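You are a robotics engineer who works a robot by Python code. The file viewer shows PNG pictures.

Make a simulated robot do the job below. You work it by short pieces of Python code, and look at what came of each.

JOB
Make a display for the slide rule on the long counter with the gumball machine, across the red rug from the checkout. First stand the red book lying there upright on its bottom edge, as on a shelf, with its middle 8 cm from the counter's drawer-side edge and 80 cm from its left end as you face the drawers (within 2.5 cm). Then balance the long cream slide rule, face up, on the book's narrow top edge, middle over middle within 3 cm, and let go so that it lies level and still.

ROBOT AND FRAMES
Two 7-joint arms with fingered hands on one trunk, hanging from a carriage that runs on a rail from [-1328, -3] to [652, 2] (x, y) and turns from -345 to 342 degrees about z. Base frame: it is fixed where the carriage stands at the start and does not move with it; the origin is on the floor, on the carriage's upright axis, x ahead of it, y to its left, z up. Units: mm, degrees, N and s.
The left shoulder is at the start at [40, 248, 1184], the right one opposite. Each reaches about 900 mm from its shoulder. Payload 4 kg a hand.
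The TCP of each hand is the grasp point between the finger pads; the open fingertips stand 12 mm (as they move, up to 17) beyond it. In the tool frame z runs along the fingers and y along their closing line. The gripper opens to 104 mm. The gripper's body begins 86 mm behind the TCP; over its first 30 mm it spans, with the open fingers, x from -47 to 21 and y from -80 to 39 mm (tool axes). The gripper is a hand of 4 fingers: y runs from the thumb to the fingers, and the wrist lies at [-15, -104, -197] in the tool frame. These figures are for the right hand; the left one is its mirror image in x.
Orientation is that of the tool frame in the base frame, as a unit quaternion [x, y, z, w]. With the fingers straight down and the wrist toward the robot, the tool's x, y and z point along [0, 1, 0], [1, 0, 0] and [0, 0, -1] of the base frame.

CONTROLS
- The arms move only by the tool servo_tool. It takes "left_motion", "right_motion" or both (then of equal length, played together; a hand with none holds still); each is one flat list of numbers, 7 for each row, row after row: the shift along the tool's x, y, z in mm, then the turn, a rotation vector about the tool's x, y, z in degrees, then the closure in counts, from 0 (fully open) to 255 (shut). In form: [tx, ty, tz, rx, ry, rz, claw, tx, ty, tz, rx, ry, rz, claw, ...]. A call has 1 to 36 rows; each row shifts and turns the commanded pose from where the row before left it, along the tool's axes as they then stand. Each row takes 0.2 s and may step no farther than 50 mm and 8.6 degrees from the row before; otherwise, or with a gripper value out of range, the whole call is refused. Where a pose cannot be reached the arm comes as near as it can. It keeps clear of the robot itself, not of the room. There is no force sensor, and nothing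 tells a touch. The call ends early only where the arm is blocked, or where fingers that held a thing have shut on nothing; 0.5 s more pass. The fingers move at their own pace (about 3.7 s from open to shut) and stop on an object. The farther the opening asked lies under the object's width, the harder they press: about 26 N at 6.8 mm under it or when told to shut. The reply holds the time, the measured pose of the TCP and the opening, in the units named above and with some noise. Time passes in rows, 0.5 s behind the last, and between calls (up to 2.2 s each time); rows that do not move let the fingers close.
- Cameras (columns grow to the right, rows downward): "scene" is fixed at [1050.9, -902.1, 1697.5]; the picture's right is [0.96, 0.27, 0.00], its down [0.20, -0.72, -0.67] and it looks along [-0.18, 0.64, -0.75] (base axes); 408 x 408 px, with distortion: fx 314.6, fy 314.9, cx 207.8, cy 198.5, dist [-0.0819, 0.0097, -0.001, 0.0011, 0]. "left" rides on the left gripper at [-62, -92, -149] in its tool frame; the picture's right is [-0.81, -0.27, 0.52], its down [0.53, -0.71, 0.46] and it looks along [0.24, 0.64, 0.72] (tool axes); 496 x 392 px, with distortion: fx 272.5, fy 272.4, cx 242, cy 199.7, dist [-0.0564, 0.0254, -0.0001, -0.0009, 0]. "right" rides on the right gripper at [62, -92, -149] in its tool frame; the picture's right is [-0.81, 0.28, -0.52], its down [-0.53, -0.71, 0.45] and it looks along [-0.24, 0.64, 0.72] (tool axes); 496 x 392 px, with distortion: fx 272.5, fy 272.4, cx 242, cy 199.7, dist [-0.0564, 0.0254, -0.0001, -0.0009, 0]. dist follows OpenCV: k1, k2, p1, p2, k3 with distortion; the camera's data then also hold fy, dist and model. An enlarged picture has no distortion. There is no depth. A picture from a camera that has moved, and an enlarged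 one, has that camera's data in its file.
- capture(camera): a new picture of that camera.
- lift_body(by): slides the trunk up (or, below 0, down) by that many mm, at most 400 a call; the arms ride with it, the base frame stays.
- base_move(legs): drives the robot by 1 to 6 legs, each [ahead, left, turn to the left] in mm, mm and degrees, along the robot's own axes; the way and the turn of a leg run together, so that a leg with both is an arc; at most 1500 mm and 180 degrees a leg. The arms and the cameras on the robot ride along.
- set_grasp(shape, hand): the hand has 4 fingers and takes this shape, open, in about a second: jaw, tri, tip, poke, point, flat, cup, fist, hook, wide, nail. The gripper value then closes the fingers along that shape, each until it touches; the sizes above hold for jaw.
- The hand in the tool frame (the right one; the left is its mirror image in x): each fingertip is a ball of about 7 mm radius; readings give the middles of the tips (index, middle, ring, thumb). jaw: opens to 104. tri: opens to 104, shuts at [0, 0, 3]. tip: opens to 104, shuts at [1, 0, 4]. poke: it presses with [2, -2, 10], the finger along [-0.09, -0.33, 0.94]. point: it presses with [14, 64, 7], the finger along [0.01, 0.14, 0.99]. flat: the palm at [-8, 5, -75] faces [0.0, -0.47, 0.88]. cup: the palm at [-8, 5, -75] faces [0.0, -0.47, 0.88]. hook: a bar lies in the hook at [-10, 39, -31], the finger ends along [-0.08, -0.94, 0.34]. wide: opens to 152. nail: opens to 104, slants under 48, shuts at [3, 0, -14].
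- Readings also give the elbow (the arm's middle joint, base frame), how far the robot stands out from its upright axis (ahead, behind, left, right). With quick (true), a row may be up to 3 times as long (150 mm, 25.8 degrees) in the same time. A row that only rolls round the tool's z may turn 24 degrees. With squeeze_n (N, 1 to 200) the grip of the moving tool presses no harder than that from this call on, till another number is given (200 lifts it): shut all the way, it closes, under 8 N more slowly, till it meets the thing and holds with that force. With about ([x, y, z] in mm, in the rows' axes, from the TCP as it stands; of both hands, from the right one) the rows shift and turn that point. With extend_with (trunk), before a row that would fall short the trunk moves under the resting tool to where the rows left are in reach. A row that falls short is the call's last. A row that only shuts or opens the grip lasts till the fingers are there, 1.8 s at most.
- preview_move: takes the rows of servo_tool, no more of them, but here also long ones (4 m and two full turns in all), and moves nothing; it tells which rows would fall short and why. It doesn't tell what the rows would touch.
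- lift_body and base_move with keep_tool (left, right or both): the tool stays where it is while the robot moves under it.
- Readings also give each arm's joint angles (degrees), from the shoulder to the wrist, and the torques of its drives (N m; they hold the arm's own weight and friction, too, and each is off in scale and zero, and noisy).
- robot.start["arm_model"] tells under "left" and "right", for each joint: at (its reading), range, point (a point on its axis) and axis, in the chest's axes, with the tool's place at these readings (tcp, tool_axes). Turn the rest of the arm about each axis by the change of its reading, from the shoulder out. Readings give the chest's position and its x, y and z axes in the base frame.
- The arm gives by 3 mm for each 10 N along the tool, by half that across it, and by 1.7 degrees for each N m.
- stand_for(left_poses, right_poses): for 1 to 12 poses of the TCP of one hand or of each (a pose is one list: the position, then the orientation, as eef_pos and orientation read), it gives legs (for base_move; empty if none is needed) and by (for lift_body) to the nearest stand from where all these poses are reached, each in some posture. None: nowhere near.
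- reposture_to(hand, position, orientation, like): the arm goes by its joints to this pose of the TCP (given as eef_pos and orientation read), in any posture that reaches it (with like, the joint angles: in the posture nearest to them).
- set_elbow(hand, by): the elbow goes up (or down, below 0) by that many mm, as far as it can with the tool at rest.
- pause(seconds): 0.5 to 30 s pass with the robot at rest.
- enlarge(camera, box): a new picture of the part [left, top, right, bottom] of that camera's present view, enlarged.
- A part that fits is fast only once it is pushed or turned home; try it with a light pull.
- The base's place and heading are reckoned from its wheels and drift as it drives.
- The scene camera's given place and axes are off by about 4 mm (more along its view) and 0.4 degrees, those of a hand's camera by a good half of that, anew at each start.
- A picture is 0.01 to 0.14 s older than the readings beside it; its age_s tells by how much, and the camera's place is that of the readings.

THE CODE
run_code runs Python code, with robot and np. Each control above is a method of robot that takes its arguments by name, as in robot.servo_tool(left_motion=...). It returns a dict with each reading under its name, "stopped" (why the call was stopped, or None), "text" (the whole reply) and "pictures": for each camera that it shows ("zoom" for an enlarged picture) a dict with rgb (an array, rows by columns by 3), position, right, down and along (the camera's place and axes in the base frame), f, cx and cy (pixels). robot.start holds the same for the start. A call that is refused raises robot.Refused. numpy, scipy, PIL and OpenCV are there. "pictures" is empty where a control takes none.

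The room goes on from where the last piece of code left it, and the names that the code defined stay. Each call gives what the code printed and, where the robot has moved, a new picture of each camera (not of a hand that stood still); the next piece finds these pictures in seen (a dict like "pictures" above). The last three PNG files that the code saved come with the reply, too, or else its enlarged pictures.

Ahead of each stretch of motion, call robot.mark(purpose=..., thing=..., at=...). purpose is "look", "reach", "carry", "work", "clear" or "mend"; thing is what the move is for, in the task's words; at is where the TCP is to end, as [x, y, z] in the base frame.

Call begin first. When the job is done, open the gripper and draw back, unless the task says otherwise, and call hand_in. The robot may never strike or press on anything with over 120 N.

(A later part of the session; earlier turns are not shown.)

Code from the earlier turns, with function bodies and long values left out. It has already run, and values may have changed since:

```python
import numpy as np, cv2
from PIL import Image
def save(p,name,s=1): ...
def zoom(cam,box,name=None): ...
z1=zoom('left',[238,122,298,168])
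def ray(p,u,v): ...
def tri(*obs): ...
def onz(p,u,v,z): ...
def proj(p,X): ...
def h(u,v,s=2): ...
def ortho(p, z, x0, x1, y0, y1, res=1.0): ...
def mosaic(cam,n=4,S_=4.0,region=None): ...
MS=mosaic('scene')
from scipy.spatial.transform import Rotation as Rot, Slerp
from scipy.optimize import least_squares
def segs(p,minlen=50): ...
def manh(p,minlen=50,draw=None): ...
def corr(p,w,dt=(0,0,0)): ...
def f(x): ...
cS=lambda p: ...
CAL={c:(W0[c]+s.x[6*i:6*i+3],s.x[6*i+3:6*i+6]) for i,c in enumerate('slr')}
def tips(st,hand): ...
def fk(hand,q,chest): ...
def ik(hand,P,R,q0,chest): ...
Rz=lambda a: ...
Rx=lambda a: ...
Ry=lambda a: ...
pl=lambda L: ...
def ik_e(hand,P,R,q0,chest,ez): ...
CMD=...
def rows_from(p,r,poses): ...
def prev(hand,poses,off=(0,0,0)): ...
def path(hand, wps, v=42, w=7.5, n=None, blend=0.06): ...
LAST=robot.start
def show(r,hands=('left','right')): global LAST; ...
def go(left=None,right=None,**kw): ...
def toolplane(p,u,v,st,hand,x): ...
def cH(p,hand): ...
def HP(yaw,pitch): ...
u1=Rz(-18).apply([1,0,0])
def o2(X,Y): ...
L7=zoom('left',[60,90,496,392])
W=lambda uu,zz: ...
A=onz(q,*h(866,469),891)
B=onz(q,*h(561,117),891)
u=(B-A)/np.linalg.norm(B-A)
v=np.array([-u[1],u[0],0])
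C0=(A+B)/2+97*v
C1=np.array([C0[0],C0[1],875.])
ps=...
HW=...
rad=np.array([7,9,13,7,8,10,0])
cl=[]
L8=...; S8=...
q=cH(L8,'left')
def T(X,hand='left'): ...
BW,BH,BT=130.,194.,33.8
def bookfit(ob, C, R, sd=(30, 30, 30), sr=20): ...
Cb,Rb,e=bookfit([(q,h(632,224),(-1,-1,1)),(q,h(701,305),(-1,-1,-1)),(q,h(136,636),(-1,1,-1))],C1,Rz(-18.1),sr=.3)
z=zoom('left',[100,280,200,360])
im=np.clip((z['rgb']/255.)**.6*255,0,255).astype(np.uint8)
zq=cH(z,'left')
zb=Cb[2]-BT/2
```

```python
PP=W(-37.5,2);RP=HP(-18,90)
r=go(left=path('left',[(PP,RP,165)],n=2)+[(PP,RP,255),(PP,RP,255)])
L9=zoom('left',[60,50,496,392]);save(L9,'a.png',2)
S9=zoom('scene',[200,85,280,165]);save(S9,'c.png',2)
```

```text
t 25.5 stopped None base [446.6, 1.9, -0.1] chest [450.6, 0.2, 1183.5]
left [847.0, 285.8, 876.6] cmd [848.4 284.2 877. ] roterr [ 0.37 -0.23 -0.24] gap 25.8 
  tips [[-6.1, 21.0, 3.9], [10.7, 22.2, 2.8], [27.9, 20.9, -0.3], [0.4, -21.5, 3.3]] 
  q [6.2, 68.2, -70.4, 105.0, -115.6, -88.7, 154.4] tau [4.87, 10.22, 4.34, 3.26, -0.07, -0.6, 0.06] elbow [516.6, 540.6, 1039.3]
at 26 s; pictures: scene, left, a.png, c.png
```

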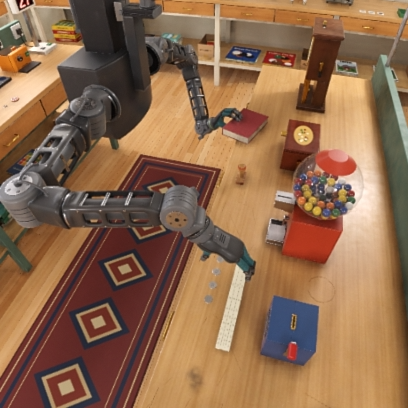

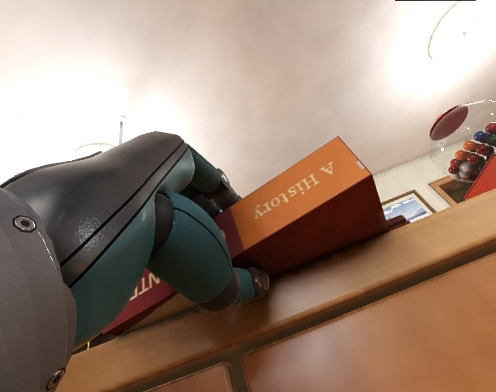

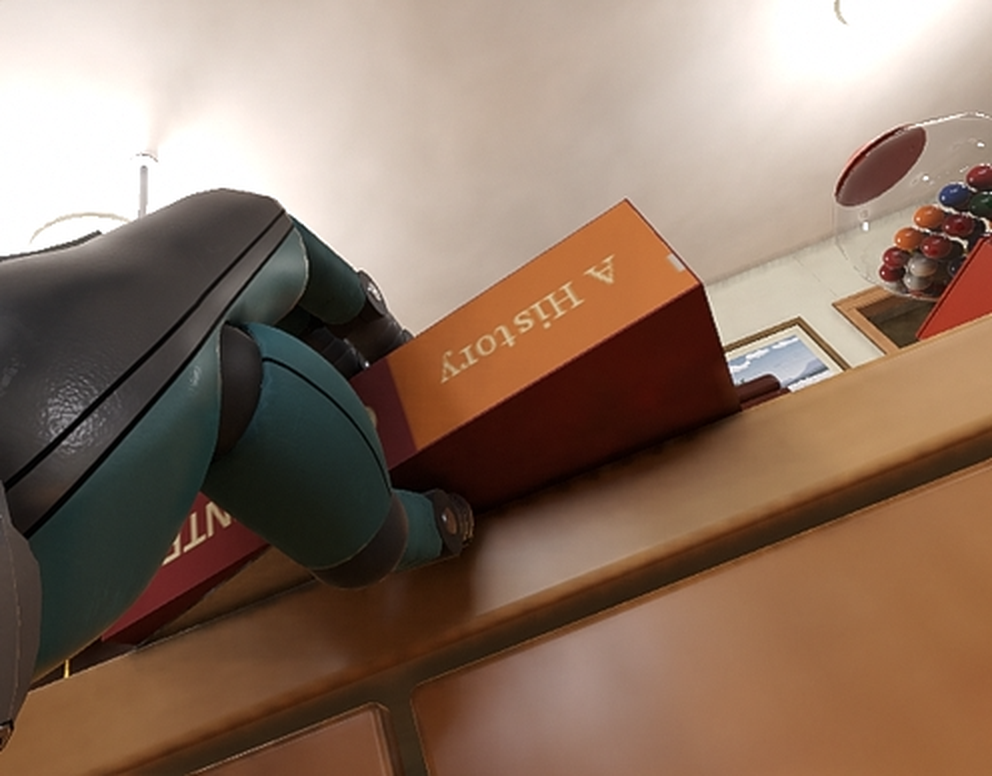

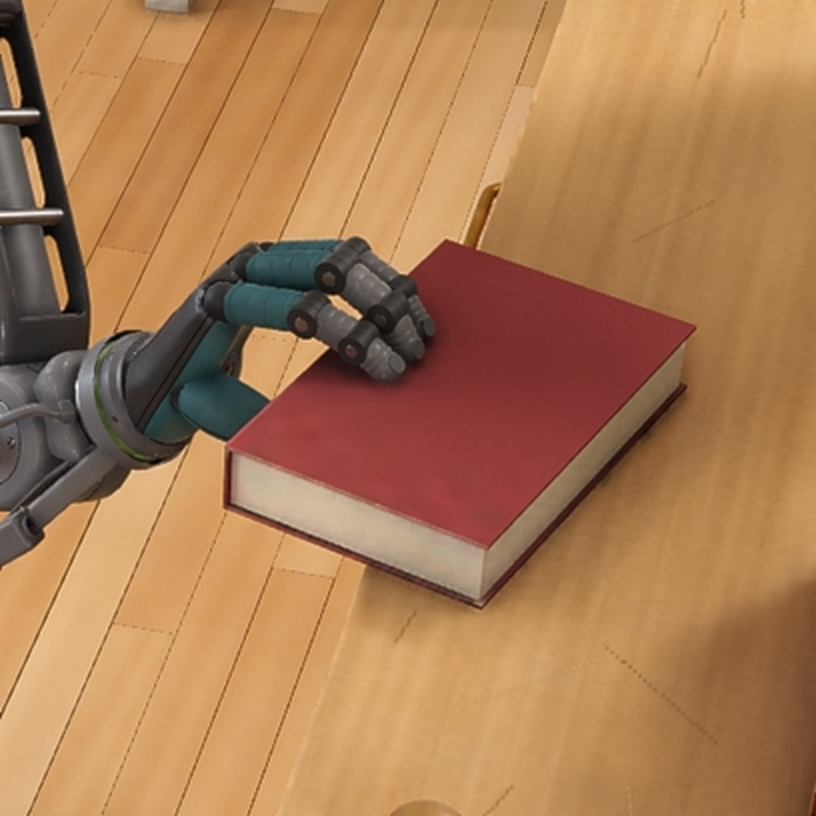

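```python
robot.mark(purpose='carry',thing='red book',at=[906,148,966])
r=go(left=path('left',[(PP+[0,0,14],RP,255),(PP+[6,-6,28],RP,255)],n=4))
L10=zoom('left',[60,50,496,392]);save(L10,'a.png',2)
S10=zoom('scene',[200,85,280,165]);save(S10,'c.png',2)
```

```text
t 26.9 stopped None base [446.5, 1.9, -0.1] chest [450.3, -0.0, 1183.5]
left [853.1, 277.1, 904.0] cmd [854.4 278.2 905. ] roterr [ 0.05  0.34 -0.19] gap 25.6 
  tips [[-6.1, 21.0, 3.9], [11.6, 21.0, 2.9], [27.5, 20.4, 0.2], [-1.6, -21.1, 3.7]] 
  q [6.8, 71.2, -69.2, 110.7, -113.4, -86.1, 152.6] tau [7.77, 10.28, 6.8, 5.34, -0.82, -2.03, 0.08] elbow [518.1, 548.5, 1055.8]
at 27 s; pictures: scene, left, a.png, c.png
```

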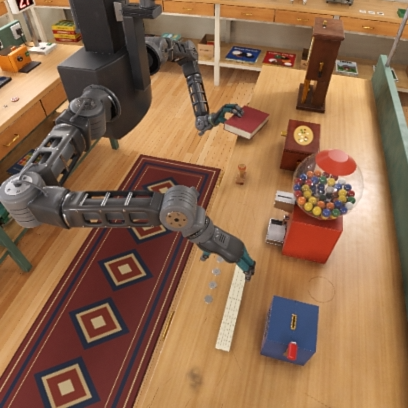

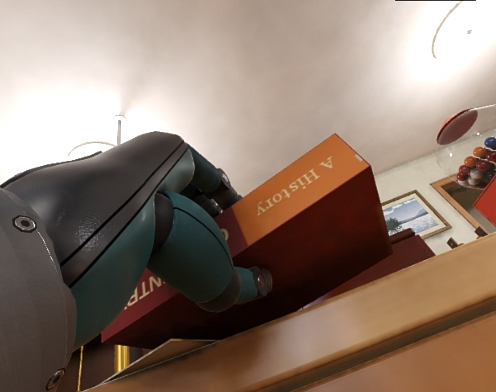

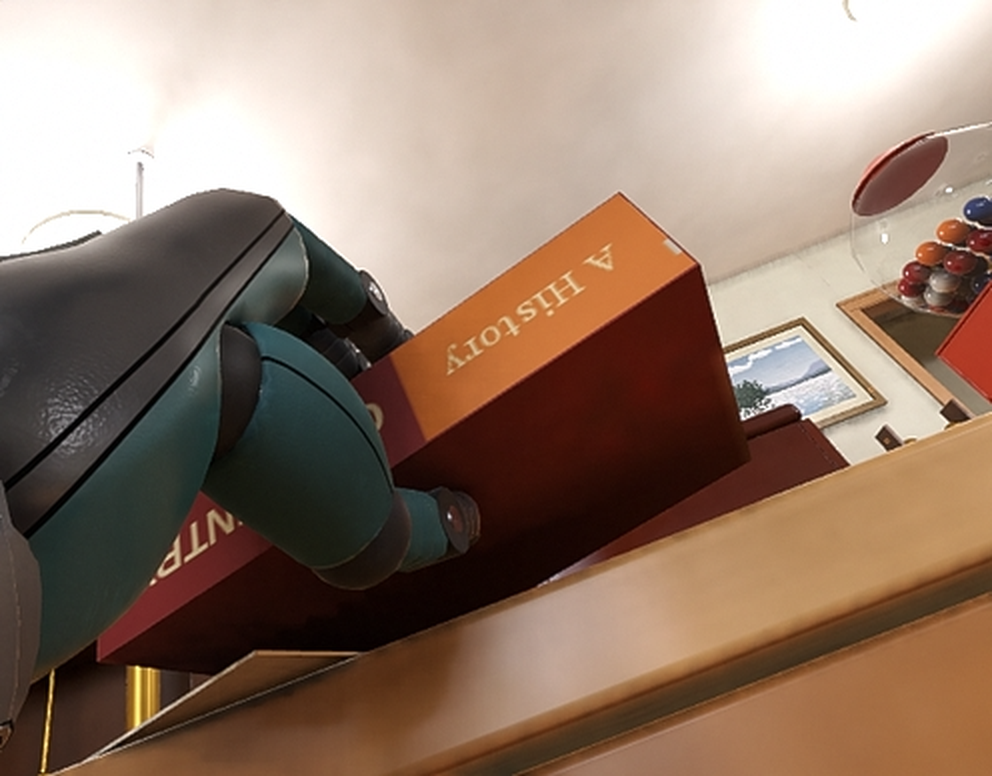

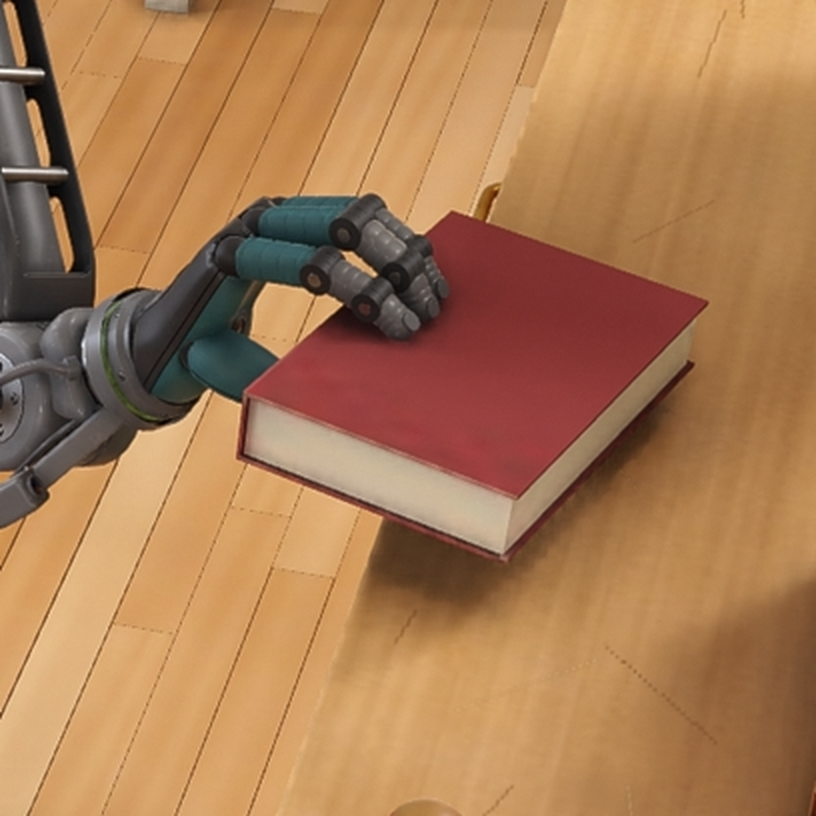

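```python
sq=cS(S10);lq=cH(L10,'left')
ob=[(sq,h(244,391),(-1,-1,1)),(sq,h(518,498),(1,-1,1)),(sq,h(709,301),(1,1,1)),(sq,h(451,210),(-1,1,1)),(sq,h(238,459),(-1,-1,-1)),(sq,h(505,563),(1,-1,-1)),(sq,h(694,365),(1,1,-1)),
    (lq,h(619,192),(-1,-1,1)),(lq,h(699,264),(-1,-1,-1)),(lq,h(97,661),(-1,1,-1)),(lq,h(750,459),(1,-1,-1))]
Cb,Rb,e=bookfit(ob,C1+[6,-6,28],Rz(-18));print(Cb,Rb.as_euler('xyz',degrees=True),e,T(Cb))
Rh=Rot.from_quat(LAST['left_orientation']);inC=T(Cb);inR=Rh.inv()*Rb
def hand_for(C,R):
    Rh=R*inR.inv();return np.array(C)-Rh.apply(inC),Rh
corners=np.array([[a,b,c] for a in (-1,1) for b in (-1,1) for c in (-1,1)])*[BW/2,BH/2,BT/2]
wps=[]
for t in np.linspace(0,1,7)[1:]:
    th=90*t;Rh=Rz(-18*(1-t))*Rx(-th)*HP(0,90);R=Rh*inR
    zc=859+(16 if t<.99 else 14)-R.apply(corners)[:,2].min()
    C=np.array([Cb[0]+(944-Cb[0])*min(1,t*1.7),Cb[1]+(148-Cb[1])*(1-(1-t)**1.4),zc]);wps.append((C-Rh.apply(inC),Rh,255));print(C.round(),wps[-1][0].round(),(C+R.apply(corners)).min(0).round(),(C+R.apply(corners)).max(0).round())
ps=path('left',wps,w=6.5,v=30)
print(len(ps),robot.preview_move(left_motion=rows_from(CMD['left'][0],CMD['left'][1],ps))['text'])
print('card',[onz(lq,*h(*p),862.3) for p in [(256,651),(360,654),(97,757)]])
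```

```text
[893.819 274.847 903.474] [ -4.103   1.814 -16.166] [ 0.2 -0.4  0.6 -0.8  0.6 -0.8  0.4 -0.7 -0.  -0.3  0.6 -0.1  0.6 -0.4 -0.4 -0.5  0.4  0.1 -0.   0.2  0.3  0.3] [10.571 -0.283 39.39 ]
[908. 246. 925.] [867. 247. 928.] [823. 137. 875.] [993. 356. 975.]
[922. 220. 946.] [882. 219. 951.] [843. 119. 875.] [1002.  321. 1017.]
[936. 196. 962.] [896. 195. 970.] [863. 110. 875.] [1009.  282. 1049.]
[944. 175. 972.] [904. 174. 982.] [877. 111. 875.] [1011.  240. 1070.]
[944. 158. 976.] [905. 158. 986.] [875. 119. 875.] [1013.  198. 1077.]
[944. 148. 973.] [905. 148. 984.] [875. 123. 873.] [1013.  173. 1073.]
17 every row is in reach
left fingertips at the last pose, as now bent (base frame): [[907.0, 169.0, 989.0], [906.0, 169.0, 971.0], [903.0, 168.0, 956.0], [906.0, 127.0, 985.0]]
card [array([839.616, 329.911, 862.3  ]), array([873.914, 314.044, 862.3  ]), array([874.437, 395.551, 862.3  ])]
at 27 s; pictures: scene
```

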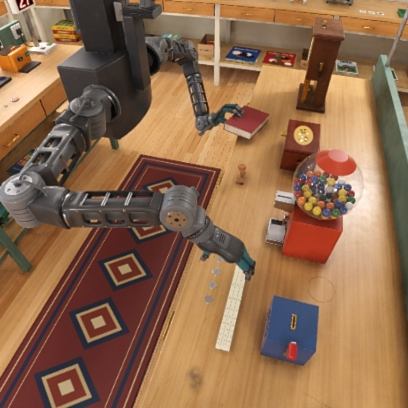

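```python
r=go(left=ps)
L11=zoom('left',[0,0,496,392]);save(L11,'a.png',2)
S11=zoom('scene',[215,75,305,165]);save(S11,'c.png',2)
```

```text
t 30.5 stopped None base [446.6, 1.9, -0.1] chest [450.4, 0.2, 1183.5]
left [904.0, 147.2, 982.6] cmd [904.6 148.3 983.8] roterr [ 0.16 -0.16  0.  ] gap 25.2 
  tips [[-7.2, 21.4, 3.9], [10.9, 22.0, 2.9], [28.1, 21.5, 0.2], [1.9, -20.9, 3.3]] 
  q [3.1, 19.2, -52.7, 124.9, -77.6, -95.9, 159.3] tau [9.13, -1.08, 3.14, 8.67, -2.03, 1.06, 0.25] elbow [526.3, 333.7, 871.8]
at 31 s; pictures: scene, left, a.png, c.png
```

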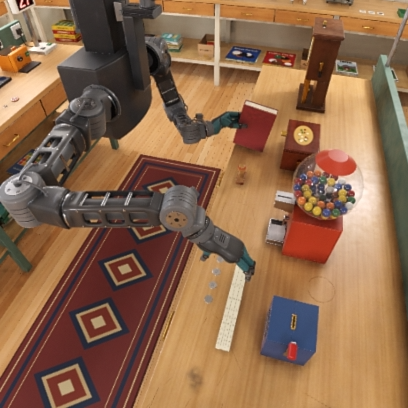

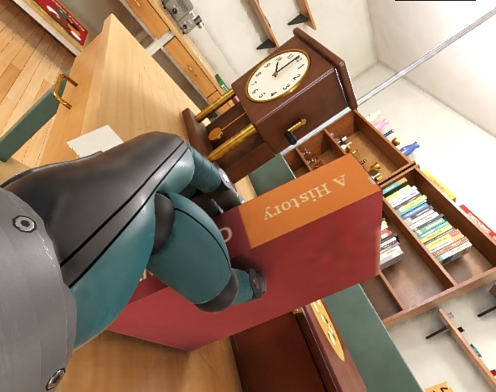

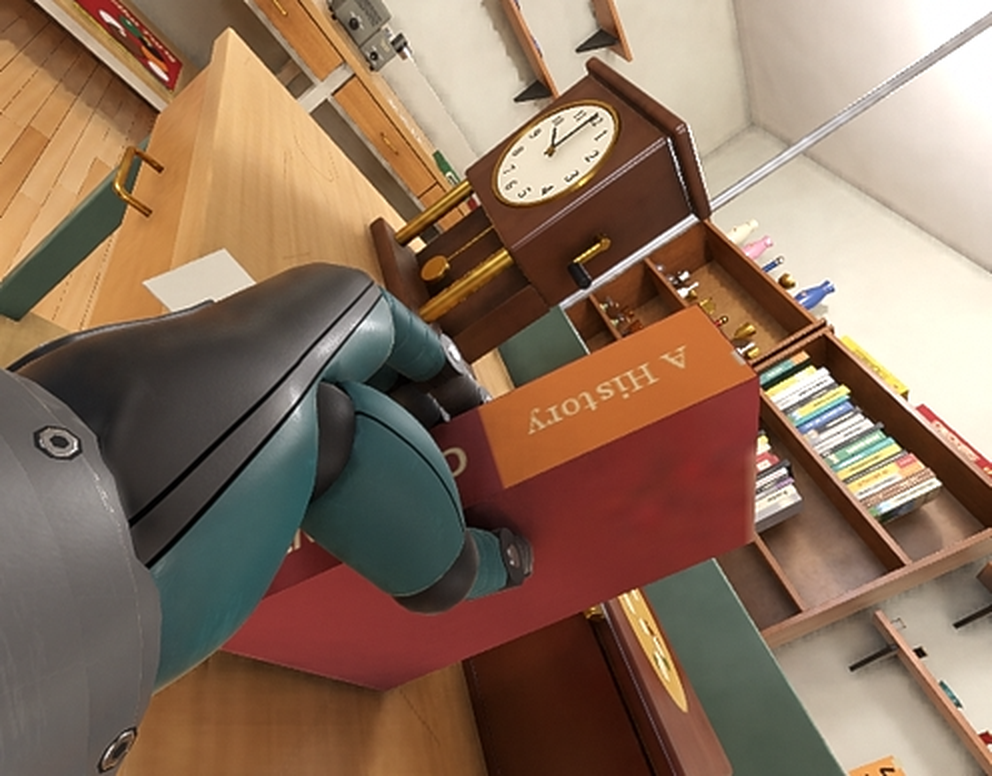

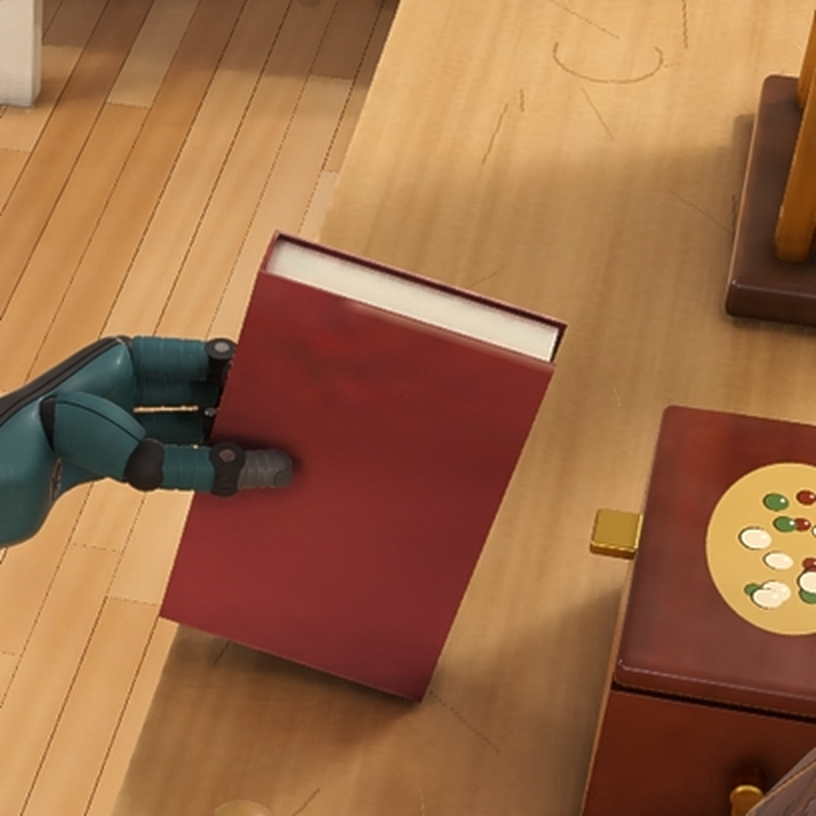

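```python
sq=cS(S11);lq=cH(L11,'left')
ob=[(sq,h(277,231),(-1,-1,1)),(sq,h(568,324),(1,-1,1)),(sq,h(260,270),(-1,-1,-1)),(sq,h(556,365),(1,-1,-1)),(sq,h(420,703),(1,1,-1)),(sq,h(159,616),(-1,1,-1)),
    (lq,h(699,304),(-1,-1,1)),(lq,h(759,376),(-1,-1,-1)),(lq,h(384,692),(1,1,-1)),(lq,h(754,541),(1,-1,-1))]
Cb,Rb,e=bookfit(ob,np.array([944,148,970.]),Rx(-90));print(Cb,(Rb*Rx(90)).as_euler('xyz',degrees=True),e,T(Cb))
print((Cb+Rb.apply(corners)).round(1))
zk=zoom('left',[75,0,155,62]);save(zk,'a.png',2)
print('corner',tri((lq,*h(228,26)),(cS(zc),*h(266,185))))
print('card',[onz(lq,*h(*p),860) for p in [(143,283),(223,249)]])
```

```text
[940.808 149.543 966.401] [ 1.286 10.102 -1.285] [ 0.2 -0.6  0.6 -0.3  0.   0.1  0.5  0.4  0.3  0.4 -0.1  0.3 -1.6 -1.1  1.3  0.5  0.5 -0.3 -0.5  1. ] [16.31   2.297 36.762]
[[ 893.3  131.5 1072.9]
 [ 894.2  165.3 1073.6]
 [ 859.4  136.6  882. ]
 [ 860.3  170.4  882.7]
 [1021.3  128.7 1050.1]
 [1022.2  162.4 1050.8]
 [ 987.4  133.8  859.2]
 [ 988.3  167.6  859.9]]
Traceback (most recent call last):
  File "code34", line 8, in <module>
    print('corner',tri((lq,*h(228,26)),(cS(zc),*h(266,185))))
                                        ~~^^^^
  File "code8", line 33, in <lambda>
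    cS=lambda p:corr(p,*CAL['s'])
                ~~~~^^^^^^^^^^^^^
  File "code7", line 32, in corr
    q=dict(p);R=Rot.from_rotvec(w)
TypeError: 'numpy.float64' object is not iterable
at 31 s; pictures: a.png
```

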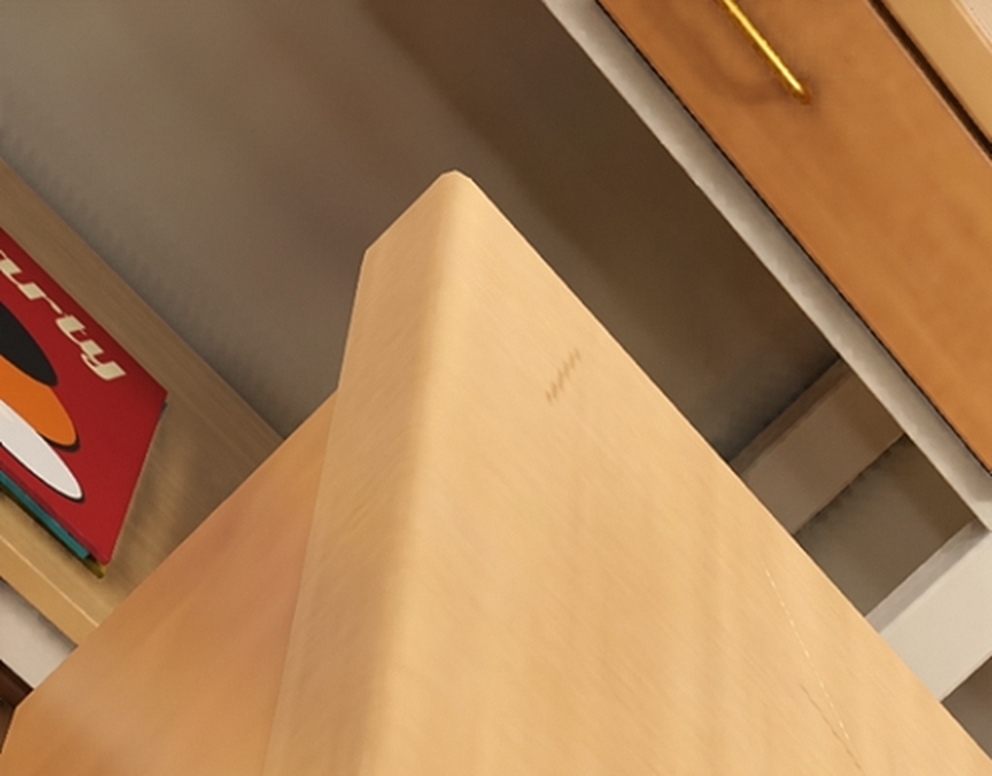

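```python
print('corner',tri((cH(zk,'left'),*h(457,168)),(cS(MS),1123,312)))
print('card',[onz(lq,*h(*p),860) for p in [(143,283),(223,249)]])
Ph=np.array(LAST['left_eef_pos']);Rh=Rot.from_quat(LAST['left_orientation']);piv=np.array([5,0,3.])
pb=Rb.inv().apply(Ph+Rh.apply(piv)-Cb);Pf=np.array([944,148,859.3+97])+Rx(-90).apply(pb)
Rf=Rz(1)*Ry(-8)*Rx(-1.3)*Rh;Tf=Pf-Rf.apply(piv);print(pb,Tf)
ps=path('left',[(Tf+[0,0,5],Rf,255)],n=4)
t=robot.preview_move(left_motion=rows_from(CMD['left'][0],CMD['left'][1],ps))['text'];print(t)
if t.startswith('every'):
    robot.mark(purpose='carry',thing='red book',at=[float(x) for x in Tf])
    r=go(left=ps)
    L12=zoom('left',[0,0,496,392]);save(L12,'a.png',2)
    S12=zoom('scene',[215,75,305,165]);save(S12,'c.png',2)
```

```text
corner (array([861.8, 941.3, 862. ]), [0.1, 0.1])
card [array([835.295, 329.126, 860.   ]), array([879.369, 417.37 , 860.   ])]
[-35.176  -5.185  -2.971] [905.143 145.064 966.007]
every row is in reach
left fingertips at the last pose, as now bent (base frame): [[906.0, 166.0, 978.0], [908.0, 167.0, 960.0], [907.0, 166.0, 942.0], [907.0, 124.0, 969.0]]
t 31.7 stopped None base [446.6, 1.9, -0.1] chest [450.4, -0.2, 1183.5]
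left [902.5, 146.1, 970.9] cmd [905.1 145.1 971. ] roterr [-0.25 -0.18  0.2 ] gap 25.2 
  tips [[-7.2, 21.4, 3.9], [9.6, 21.7, 3.1], [28.1, 21.5, 0.2], [1.3, -20.5, 3.2]] 
  q [3.3, 18.9, -54.2, 118.6, -83.4, -95.8, 170.8] tau [9.0, -1.73, 3.65, 8.81, -1.97, 0.63, 0.15] elbow [527.7, 329.8, 870.1]
at 32 s; pictures: scene, left, a.png, c.png
```

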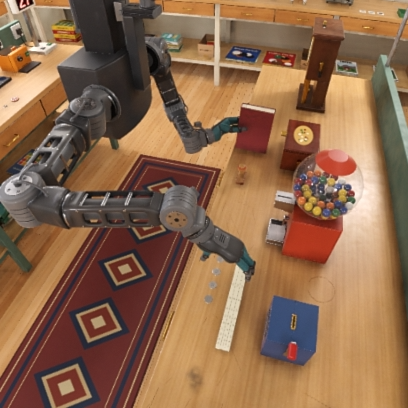

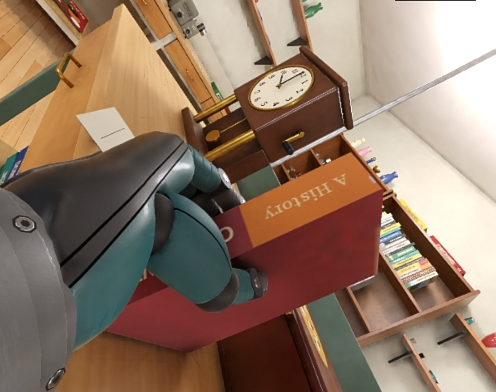

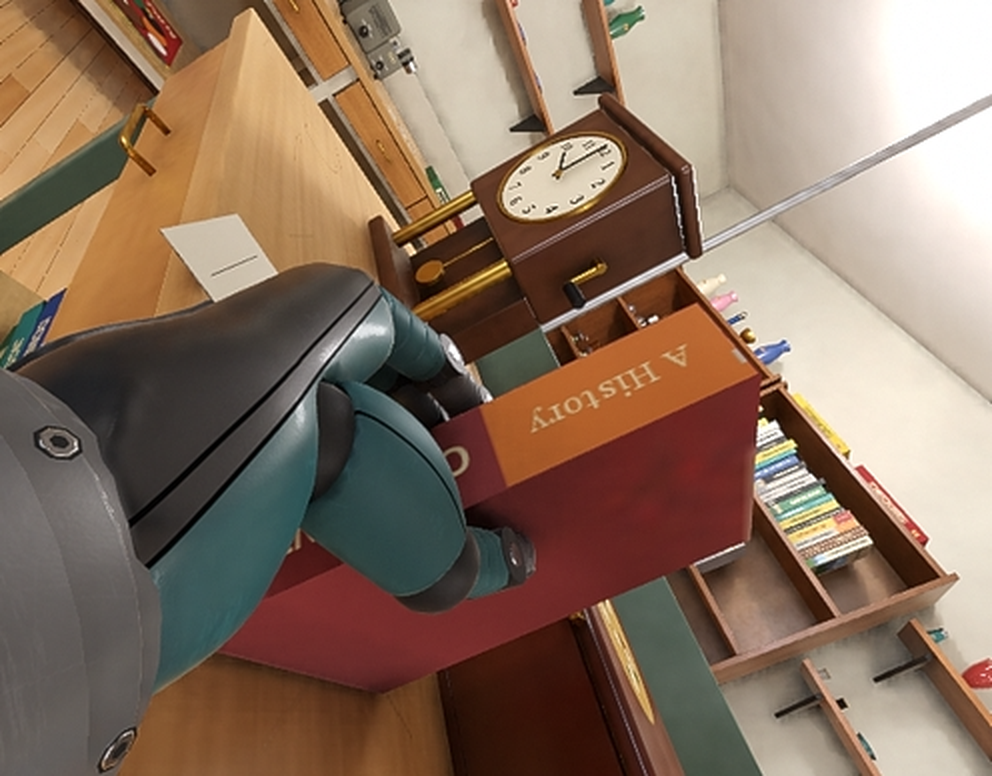

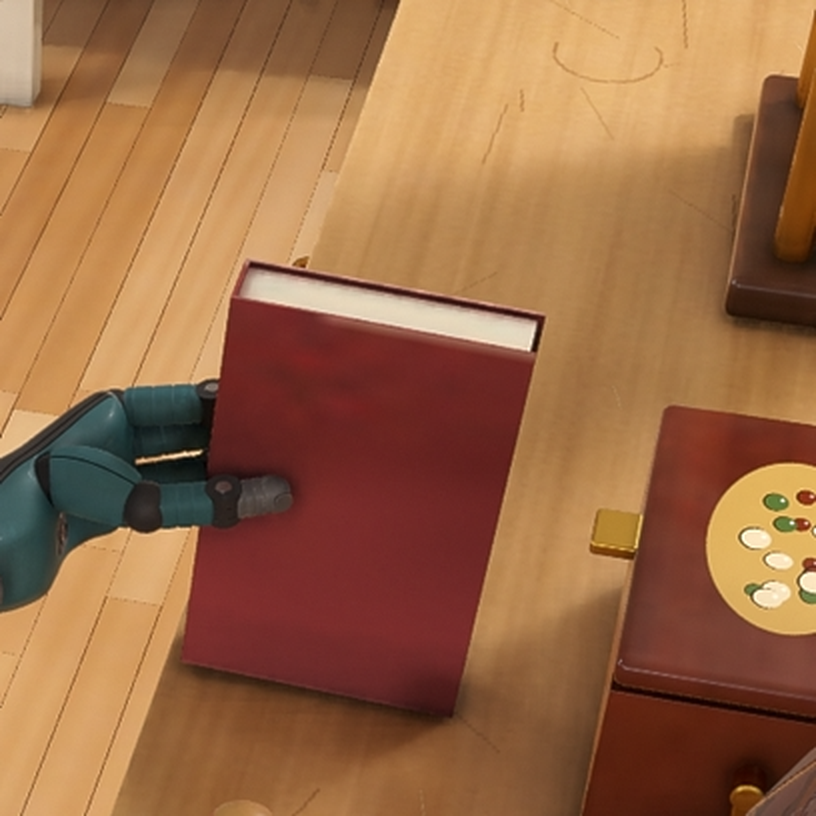

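```python
sq=cS(S12);lq=cH(L12,'left')
ob=[(sq,h(248,260),(-1,-1,1)),(sq,h(546,314),(1,-1,1)),(sq,h(231,297),(-1,-1,-1)),(sq,h(537,354),(1,-1,-1)),(sq,h(454,717),(1,1,-1)),(sq,h(182,663),(-1,1,-1)),
    (lq,h(704,303),(-1,-1,1)),(lq,h(761,375),(-1,-1,-1)),(lq,h(379,694),(1,1,-1)),(lq,h(751,542),(1,-1,-1))]
Cb,Rb,e=bookfit(ob,np.array([944,148,960.]),Rx(-90));print(Cb,(Rb*Rx(90)).as_euler('xyz',degrees=True),e,T(Cb))
print((Cb+Rb.apply(corners)).round(1))
Ph=np.array(LAST['left_eef_pos']);Rh=Rot.from_quat(LAST['left_orientation'])
pb=Rb.inv().apply(Ph+Rh.apply(piv)-Cb);Pf=np.array([944,146.5,859.3+97])+Rx(-90).apply(pb)
Rf=Ry(1.5)*CMD['left'][1];Tf=Pf-Rf.apply(piv);print(pb,Tf)
print('card',[onz(lq,*h(*p),860) for p in [(160,229),(237,213),(214,302)]])
ps=path('left',[(Tf,Rf,255)],n=3)
print(robot.preview_move(left_motion=rows_from(CMD['left'][0],CMD['left'][1],ps))['text'])
```

```text
[941.391 147.333 959.547] [-0.264  3.273 -0.323] [-0.1 -1.3  0.4 -0.2  0.  -0.6  0.   0.3 -1.  -0.2 -0.8 -1.3 -3.6 -0.2  2.7  0.3  0.9 -0.8 -0.5  1.2] [16.859  0.801 36.851]
[[ 881.9  131.2 1060.2]
 [ 882.1  165.  1060. ]
 [ 870.9  130.4  866.5]
 [ 871.   164.2  866.3]
 [1011.7  130.5 1052.8]
 [1011.9  164.3 1052.6]
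 [1000.7  129.7  859.1]
 [1000.8  163.5  858.9]]
[-35.521  -4.815  -1.495] [904.918 145.04  965.732]
card [array([834.445, 332.742, 860.   ]), array([879.977, 424.368, 860.   ]), array([872.524, 312.27 , 860.   ])]
every row is in reach
left fingertips at the last pose, as now bent (base frame): [[906.0, 166.0, 972.0], [907.0, 167.0, 955.0], [906.0, 166.0, 937.0], [907.0, 124.0, 965.0]]
at 32 s; pictures: scene
```

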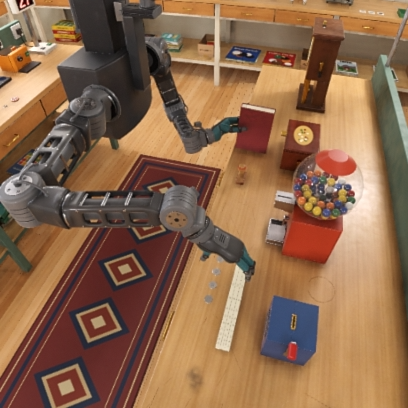

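```python
Rf=Ry(0.5)*CMD['left'][1];Tf=np.array([905.5,144.8,965.0])
r=go(left=path('left',[(Tf,Rf,255)],n=3))
L13=zoom('left',[0,0,496,392]);save(L13,'a.png',2)
S13=zoom('scene',[215,75,305,165]);save(S13,'c.png',2)
```

```text
t 32.6 stopped None base [446.5, 1.9, -0.1] chest [450.3, 0.2, 1183.5]
left [903.2, 144.4, 965.0] cmd [905.5 144.8 965. ] roterr [-0.25 -0.44  0.2 ] gap 25.2 
  tips [[-7.2, 21.4, 3.9], [9.9, 21.6, 2.8], [28.1, 21.5, 0.2], [-1.0, -20.5, 3.3]] 
  q [3.1, 18.8, -54.3, 117.9, -83.5, -95.8, 171.5] tau [7.9, -0.68, 3.01, 7.18, -1.02, 0.78, 0.08] elbow [523.4, 330.9, 871.8]
at 33 s; pictures: scene, left, a.png, c.png
```

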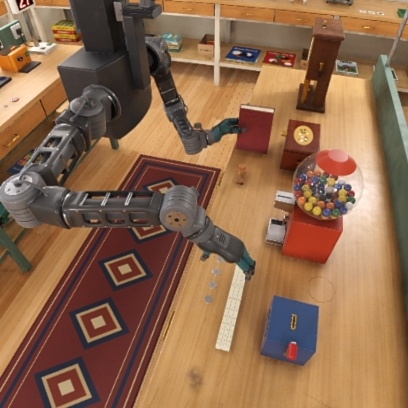

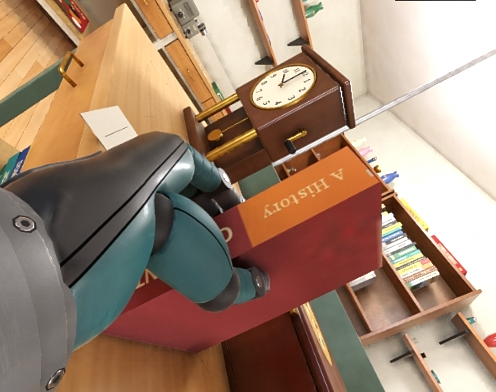

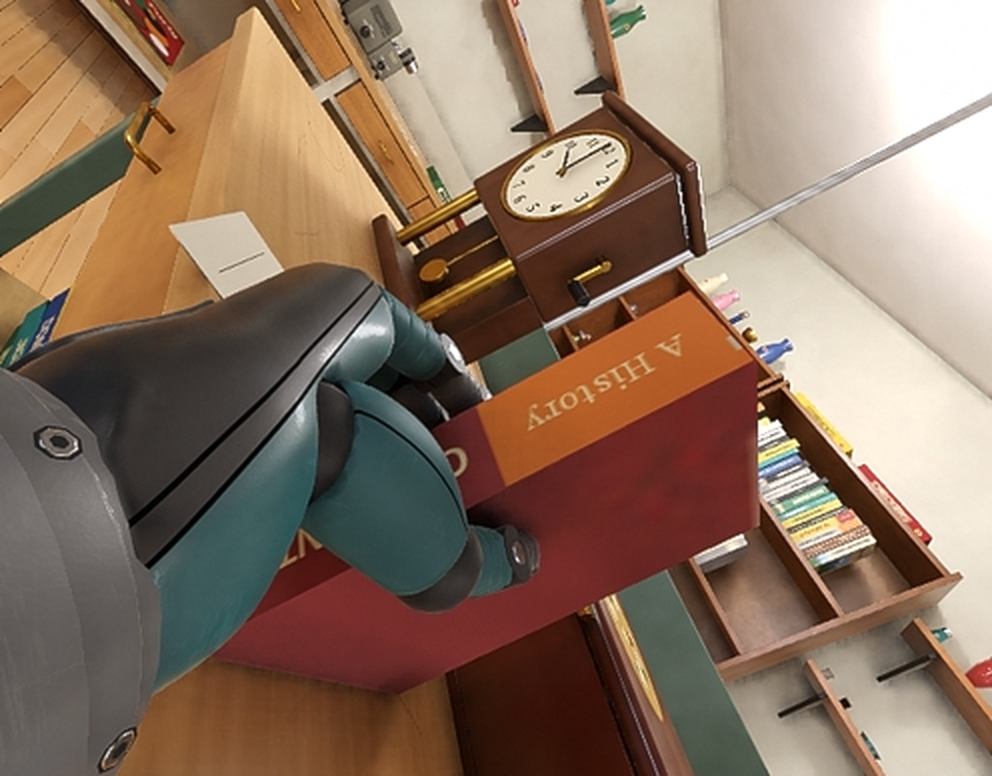

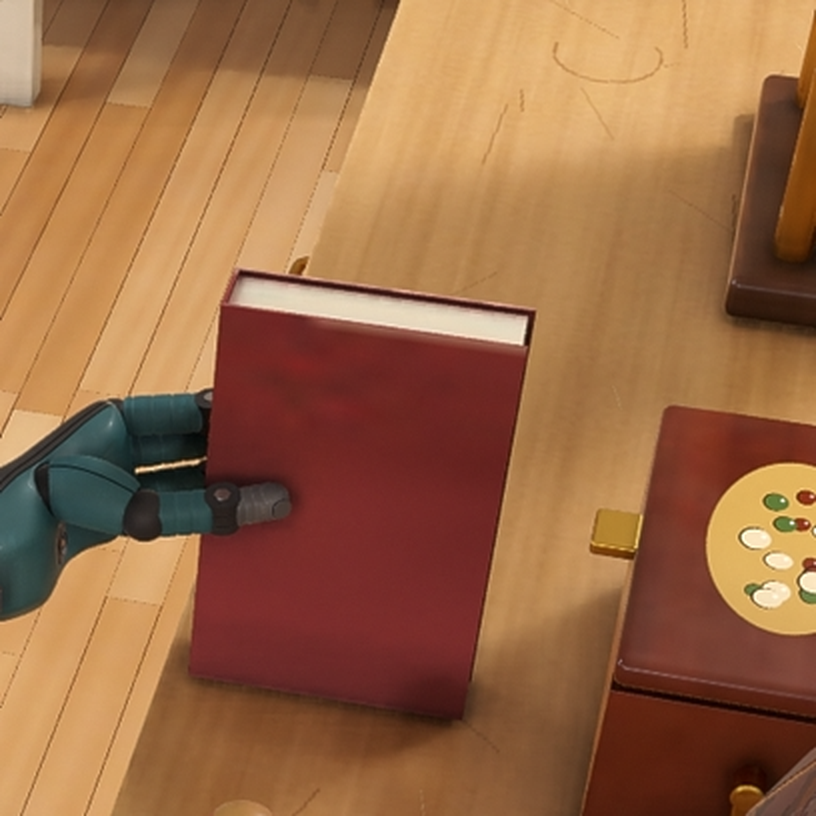

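```python
sq=cS(S13);lq=cH(L13,'left')
ob=[(sq,h(237,268),(-1,-1,1)),(sq,h(536,308),(1,-1,1)),(sq,h(220,305),(-1,-1,-1)),(sq,h(528,347),(1,-1,-1)),(sq,h(464,719),(1,1,-1)),(sq,h(189,677),(-1,1,-1)),
    (lq,h(695,290),(-1,-1,1)),(lq,h(756,360),(-1,-1,-1)),(lq,h(398,695),(1,1,-1)),(lq,h(759,527),(1,-1,-1))]
Cb,Rb,e=bookfit(ob,np.array([944,148,960.]),Rx(-90));print(Cb,(Rb*Rx(90)).as_euler('xyz',degrees=True),e,T(Cb))
def handpts(g,side=1):
    pts=np.array([[np.interp(g,[60,104,150],[HW[k][i,j] for k in (60,104,150)]) for j in (0,1)] for i in range(7)])
    if g<60: pts[:2,0]+=(60-g)/2;pts[3:5,0]-=(60-g)/2
    out=[(0,*pts[i],rad[i]) for i in range(3)]+[(x,*pts[i],rad[i]) for i in (3,4,5) for x in (-8,12,36)]+[(-10,34,-77,14),(34,34,-77,14),(15,-104,-197,55),(-62,-92,-149,25),(10,-50,-125,40)]
    out=np.array(out,float);out[:,0]*=side;return out
def clear(ps,lo,hi,side=1,G=152):
    o=[]
    for P,R,c in ps:
        hp=handpts(G*(1-c/255),side);X=P+R.apply(hp[:,:3]);o.append(round(float((np.linalg.norm(np.maximum(np.maximum(np.array(lo)-X,X-np.array(hi)),0),axis=1)-hp[:,3]).min())))
    return o
RS=Rx(-90)*HP(0,90);RC=HP(-25,0)
CC=np.array([887.5,360,860]);PC=CC-8*Rz(-25).apply([0,1,0])
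sl=Slerp([0,1],Rot.concatenate([RS,RC]))
c0=CMD['left'][2];CMD['left'][2]=125
ps=path('left',[([846,147,965],Rz(-4)*RS,125),([835,225,945],sl(.35),150),([870,325,910],sl(.8),195),(PC+[0,0,22],RC,205)],w=7,v=35,blend=.04)
CMD['left'][2]=c0
ps=[(CMD['left'][0],CMD['left'][1],125)]+ps
print(clear(ps,[875,128,859],[1008,164,1054]));print(clear(ps,[864,-2000,700],[1500,948,860]))
print(len(ps),robot.preview_move(left_motion=rows_from(CMD['left'][0],CMD['left'][1],ps))['text'])
ch=np.array([450.5,0,1183.5]);q=np.array(LAST['left_joint angles'])
for P,R,c in ps[::2]:
    q,e=ik('left',P,R,q,ch);print(np.round(P),q.round(0),round(e,1),fk('left',q,ch)[2][3].round(0),fk('left',q,ch)[2][5].round(0))
```

```text
[942.272 146.792 956.605] [-2.046  0.497  0.202] [ 0.1 -0.9  0.7  0.   0.4 -0.6  0.3  0.3 -0.6  0.3 -0.4 -0.8 -2.9  0.1  2.1  0.2 -0.  -0.7  0.5  0.4] [13.78   1.883 37.542]
[13, 16, 20, 23, 26, 30, 35, 39, 44, 52, 60, 70, 80, 92, 104, 115, 123, 132, 140, 147, 151, 152, 152, 151]
[54, 54, 60, 62, 63, 63, 63, 62, 62, 61, 58, 56, 53, 51, 48, 44, 41, 37, 32, 26, 19, 13, 8, 7]
24 left hand would fall short: row 9, 10, 11, 12, 13, 14, 15, 16 (row 9: joint 4 at its end (1 is at the shoulder); short by 11.0 mm and 6.0 degrees; another posture of the arm reaches the last pose; with extend_with the robot looks for a place from which the rows are in reach)
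left fingertips at the last pose, as now bent (base frame): [[899.0, 337.0, 877.0], [906.0, 353.0, 878.0], [915.0, 369.0, 881.0], [864.0, 361.0, 878.0]]
[906. 145. 965.] [ -5.  12. -46. 118. -89. -86. 170.] 1.0 [483. 295. 861.] [714.  37. 927.]
[874. 147. 965.] [-10.  16. -48. 125. -88. -85. 166.] 0.0 [455. 316. 867.] [674.  50. 938.]
[845. 162. 961.] [-16.  26. -48. 135. -83. -82. 158.] 0.0 [426. 372. 889.] [632.  93. 950.]
[840. 186. 955.] [-20.  40. -43. 142. -74. -77. 152.] 0.0 [422. 439. 928.] [620. 148. 957.]
[837. 210. 949.] [-25.  49. -35. 142. -69. -68. 150.] 22.8 [416. 481. 968.] [623. 196. 943.]
[838. 234. 942.] [-33.  61. -23. 142. -62. -58. 150.] 36.6 [ 424.  526. 1027.] [634. 255. 944.]
[846. 256. 934.] [-43.  91. -10. 142. -51. -59. 161.] 36.2 [ 511.  573. 1161.] [655. 315. 968.]
[854. 279. 926.] [-24. 113. -26. 142. -45. -53. 170.] 23.9 [ 563.  552. 1276.] [ 677.  357. 1005.]
[862. 302. 918.] [-19. 125. -29. 142. -43. -42. 170.] 3.3 [ 572.  523. 1339.] [ 694.  377. 1042.]
[870. 323. 909.] [-18. 131. -27. 137. -45. -30. 170.] 0.0 [ 580.  503. 1367.] [ 725.  399. 1062.]
[877. 339. 896.] [-22. 135. -22. 132. -49. -18. 169.] 0.0 [ 598.  487. 1377.] [ 760.  409. 1073.]
[883. 351. 884.] [-26. 137. -17. 127. -52.  -9. 167.] 0.0 [ 619.  474. 1380.] [ 791.  411. 1079.]
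at 33 s; pictures: scene
```

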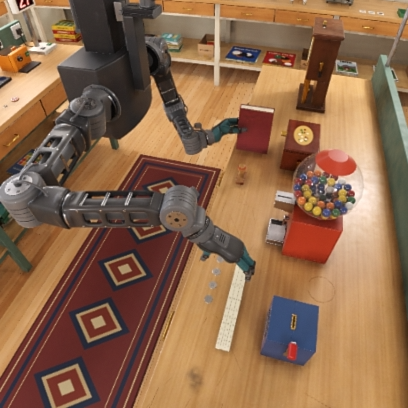

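```python
O=lambda y,p,r_:Rz(y)*Ry(p)*Rx(-r_)*HP(0,90)
cands=[[([850,147,958],O(-2,-4,86),125),([850,225,925],O(-8,5,55),150),([890,305,912],O(-18,35,20),195),([895,340,900],O(-23,65,5),205),(PC+[0,0,22],RC,205)],
 [([850,147,958],O(-2,-4,86),125),([855,230,925],O(-8,10,62),150),([905,305,905],O(-15,45,32),195),(PC+[0,0,22],RC,205)]]
PS=[]
for w_ in cands:
    CMD['left'][2]=125;ps=path('left',w_,w=7.5,v=35,blend=.035);CMD['left'][2]=c0
    ps=[(CMD['left'][0],CMD['left'][1],125)]+ps;PS.append(ps)
    print(clear(ps,[875,128,859],[1008,164,1054]));print(clear(ps,[834,250,700],[1500,948,860]))
    print(len(ps),robot.preview_move(left_motion=rows_from(CMD['left'][0],CMD['left'][1],ps))['text'])
    q=np.array(LAST['left_joint angles'])
    for i,(P,R,c) in enumerate(ps):
        q,e=ik('left',P,R,q,ch)
        if i%3==0: print(np.round(P),q.round(0),round(e,1),fk('left',q,ch)[2][3].round(0),fk('left',q,ch)[2][5].round(0))
```

```text
[13, 16, 19, 16, 14, 15, 17, 28, 41, 56, 70, 86, 101, 117, 129, 135, 140, 145, 151, 153, 154, 153, 152, 151]
[80, 79, 75, 68, 59, 54, 52, 51, 48, 36, 27, 24, 23, 22, 21, 19, 18, 17, 17, 15, 12, 9, 8, 7]
24 every row is in reach
left fingertips at the last pose, as now bent (base frame): [[899.0, 337.0, 877.0], [906.0, 353.0, 878.0], [915.0, 369.0, 881.0], [863.0, 361.0, 878.0]]
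[906. 145. 965.] [ -5.  12. -46. 118. -89. -86. 170.] 1.0 [483. 295. 861.] [714.  37. 927.]
[855. 156. 955.] [-13.  21. -49. 125. -93. -86. 165.] 0.0 [442. 342. 875.] [655.  64. 915.]
[850. 206. 933.] [-17.  37. -45. 128. -93. -81. 159.] 0.0 [432. 428. 918.] [641. 146. 880.]
[862. 248. 921.] [-20.  56. -39. 131. -85. -74. 153.] 0.0 [444. 506. 990.] [642. 234. 883.]
[880. 284. 915.] [-22.  78. -33. 134. -73. -65. 149.] 0.0 [ 482.  562. 1095.] [658. 313. 917.]
[891. 314. 909.] [-20. 101. -32. 135. -62. -55. 150.] 0.0 [ 531.  570. 1218.] [684. 375. 967.]
[894. 336. 901.] [-18. 118. -29. 133. -54. -35. 154.] 0.0 [ 559.  541. 1309.] [ 724.  411. 1025.]
[887. 349. 887.] [-23. 132. -19. 129. -46. -14. 157.] 0.0 [ 601.  495. 1365.] [ 776.  414. 1070.]
[13, 16, 19, 15, 13, 13, 21, 36, 50, 65, 80, 95, 110, 123, 133, 141, 144, 148, 152, 153, 152, 152, 151]
[80, 79, 75, 66, 56, 49, 45, 43, 42, 31, 24, 22, 19, 17, 15, 13, 12, 11, 9, 9, 8, 7, 7]
23 every row is in reach
left fingertips at the last pose, as now bent (base frame): [[899.0, 337.0, 877.0], [906.0, 353.0, 878.0], [914.0, 369.0, 881.0], [863.0, 360.0, 878.0]]
[906. 145. 965.] [ -5.  12. -46. 118. -89. -86. 170.] 1.0 [483. 295. 861.] [714.  37. 927.]
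[855. 158. 954.] [-13.  21. -49. 126. -92. -85. 165.] 0.0 [440. 344. 876.] [654.  67. 918.]
[855. 220. 929.] [-19.  40. -42. 132. -84. -79. 155.] 0.0 [427. 439. 927.] [641. 160. 901.]
[875. 260. 917.] [-21.  58. -33. 137. -67. -71. 144.] 0.0 [ 447.  515. 1001.] [652. 238. 924.]
[898. 295. 908.] [-20.  79. -26. 139. -45. -62. 135.] 0.0 [ 490.  564. 1102.] [681. 302. 964.]
[900. 317. 899.] [-17. 102. -26. 138. -31. -47. 136.] 0.0 [ 534.  568. 1229.] [ 708.  356. 1008.]
[892. 335. 891.] [-18. 119. -22. 134. -23. -26. 134.] 0.0 [ 564.  537. 1315.] [ 745.  394. 1049.]
[885. 351. 883.] [-24. 132. -16. 127. -22.  -7. 133.] 0.0 [ 604.  495. 1364.] [ 791.  410. 1077.]
at 33 s; pictures: scene
```

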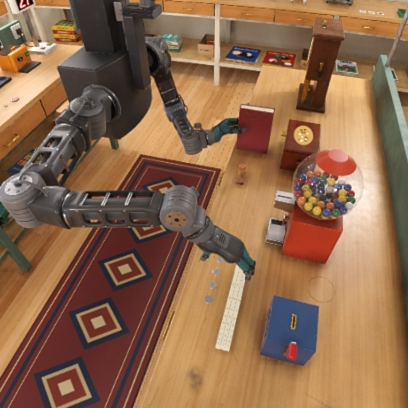

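```python
robot.mark(purpose='clear',thing='red book',at=[850,147,958])
r=go(left=[(CMD['left'][0],CMD['left'][1],120)])
S14=zoom('scene',[215,75,305,165]);save(S14,'c.png',2)
zr2=zoom('right',[70,190,130,245]);save(zr2,'a.png',2)
zr3=zoom('right',[250,295,310,345]);save(zr3,'b.png',2)
```

```text
t 33.9 stopped None base [446.6, 1.9, -0.1] chest [450.6, 0.2, 1183.5]
left [903.3, 144.3, 966.1] cmd [905.5 144.8 965. ] roterr [ 0.02 -0.2  -0.19] gap 79.2 
  tips [[-6.1, 46.7, 4.3], [10.7, 48.3, 4.4], [28.3, 47.1, -0.3], [0.2, -48.8, 3.3]] 
  q [3.0, 19.2, -54.2, 118.2, -83.2, -95.4, 171.2] tau [5.95, -1.41, 2.43, 6.44, -0.84, 0.41, -0.1] elbow [526.8, 330.6, 868.7]
at 34 s; pictures: scene, left, c.png, a.png, b.png
```

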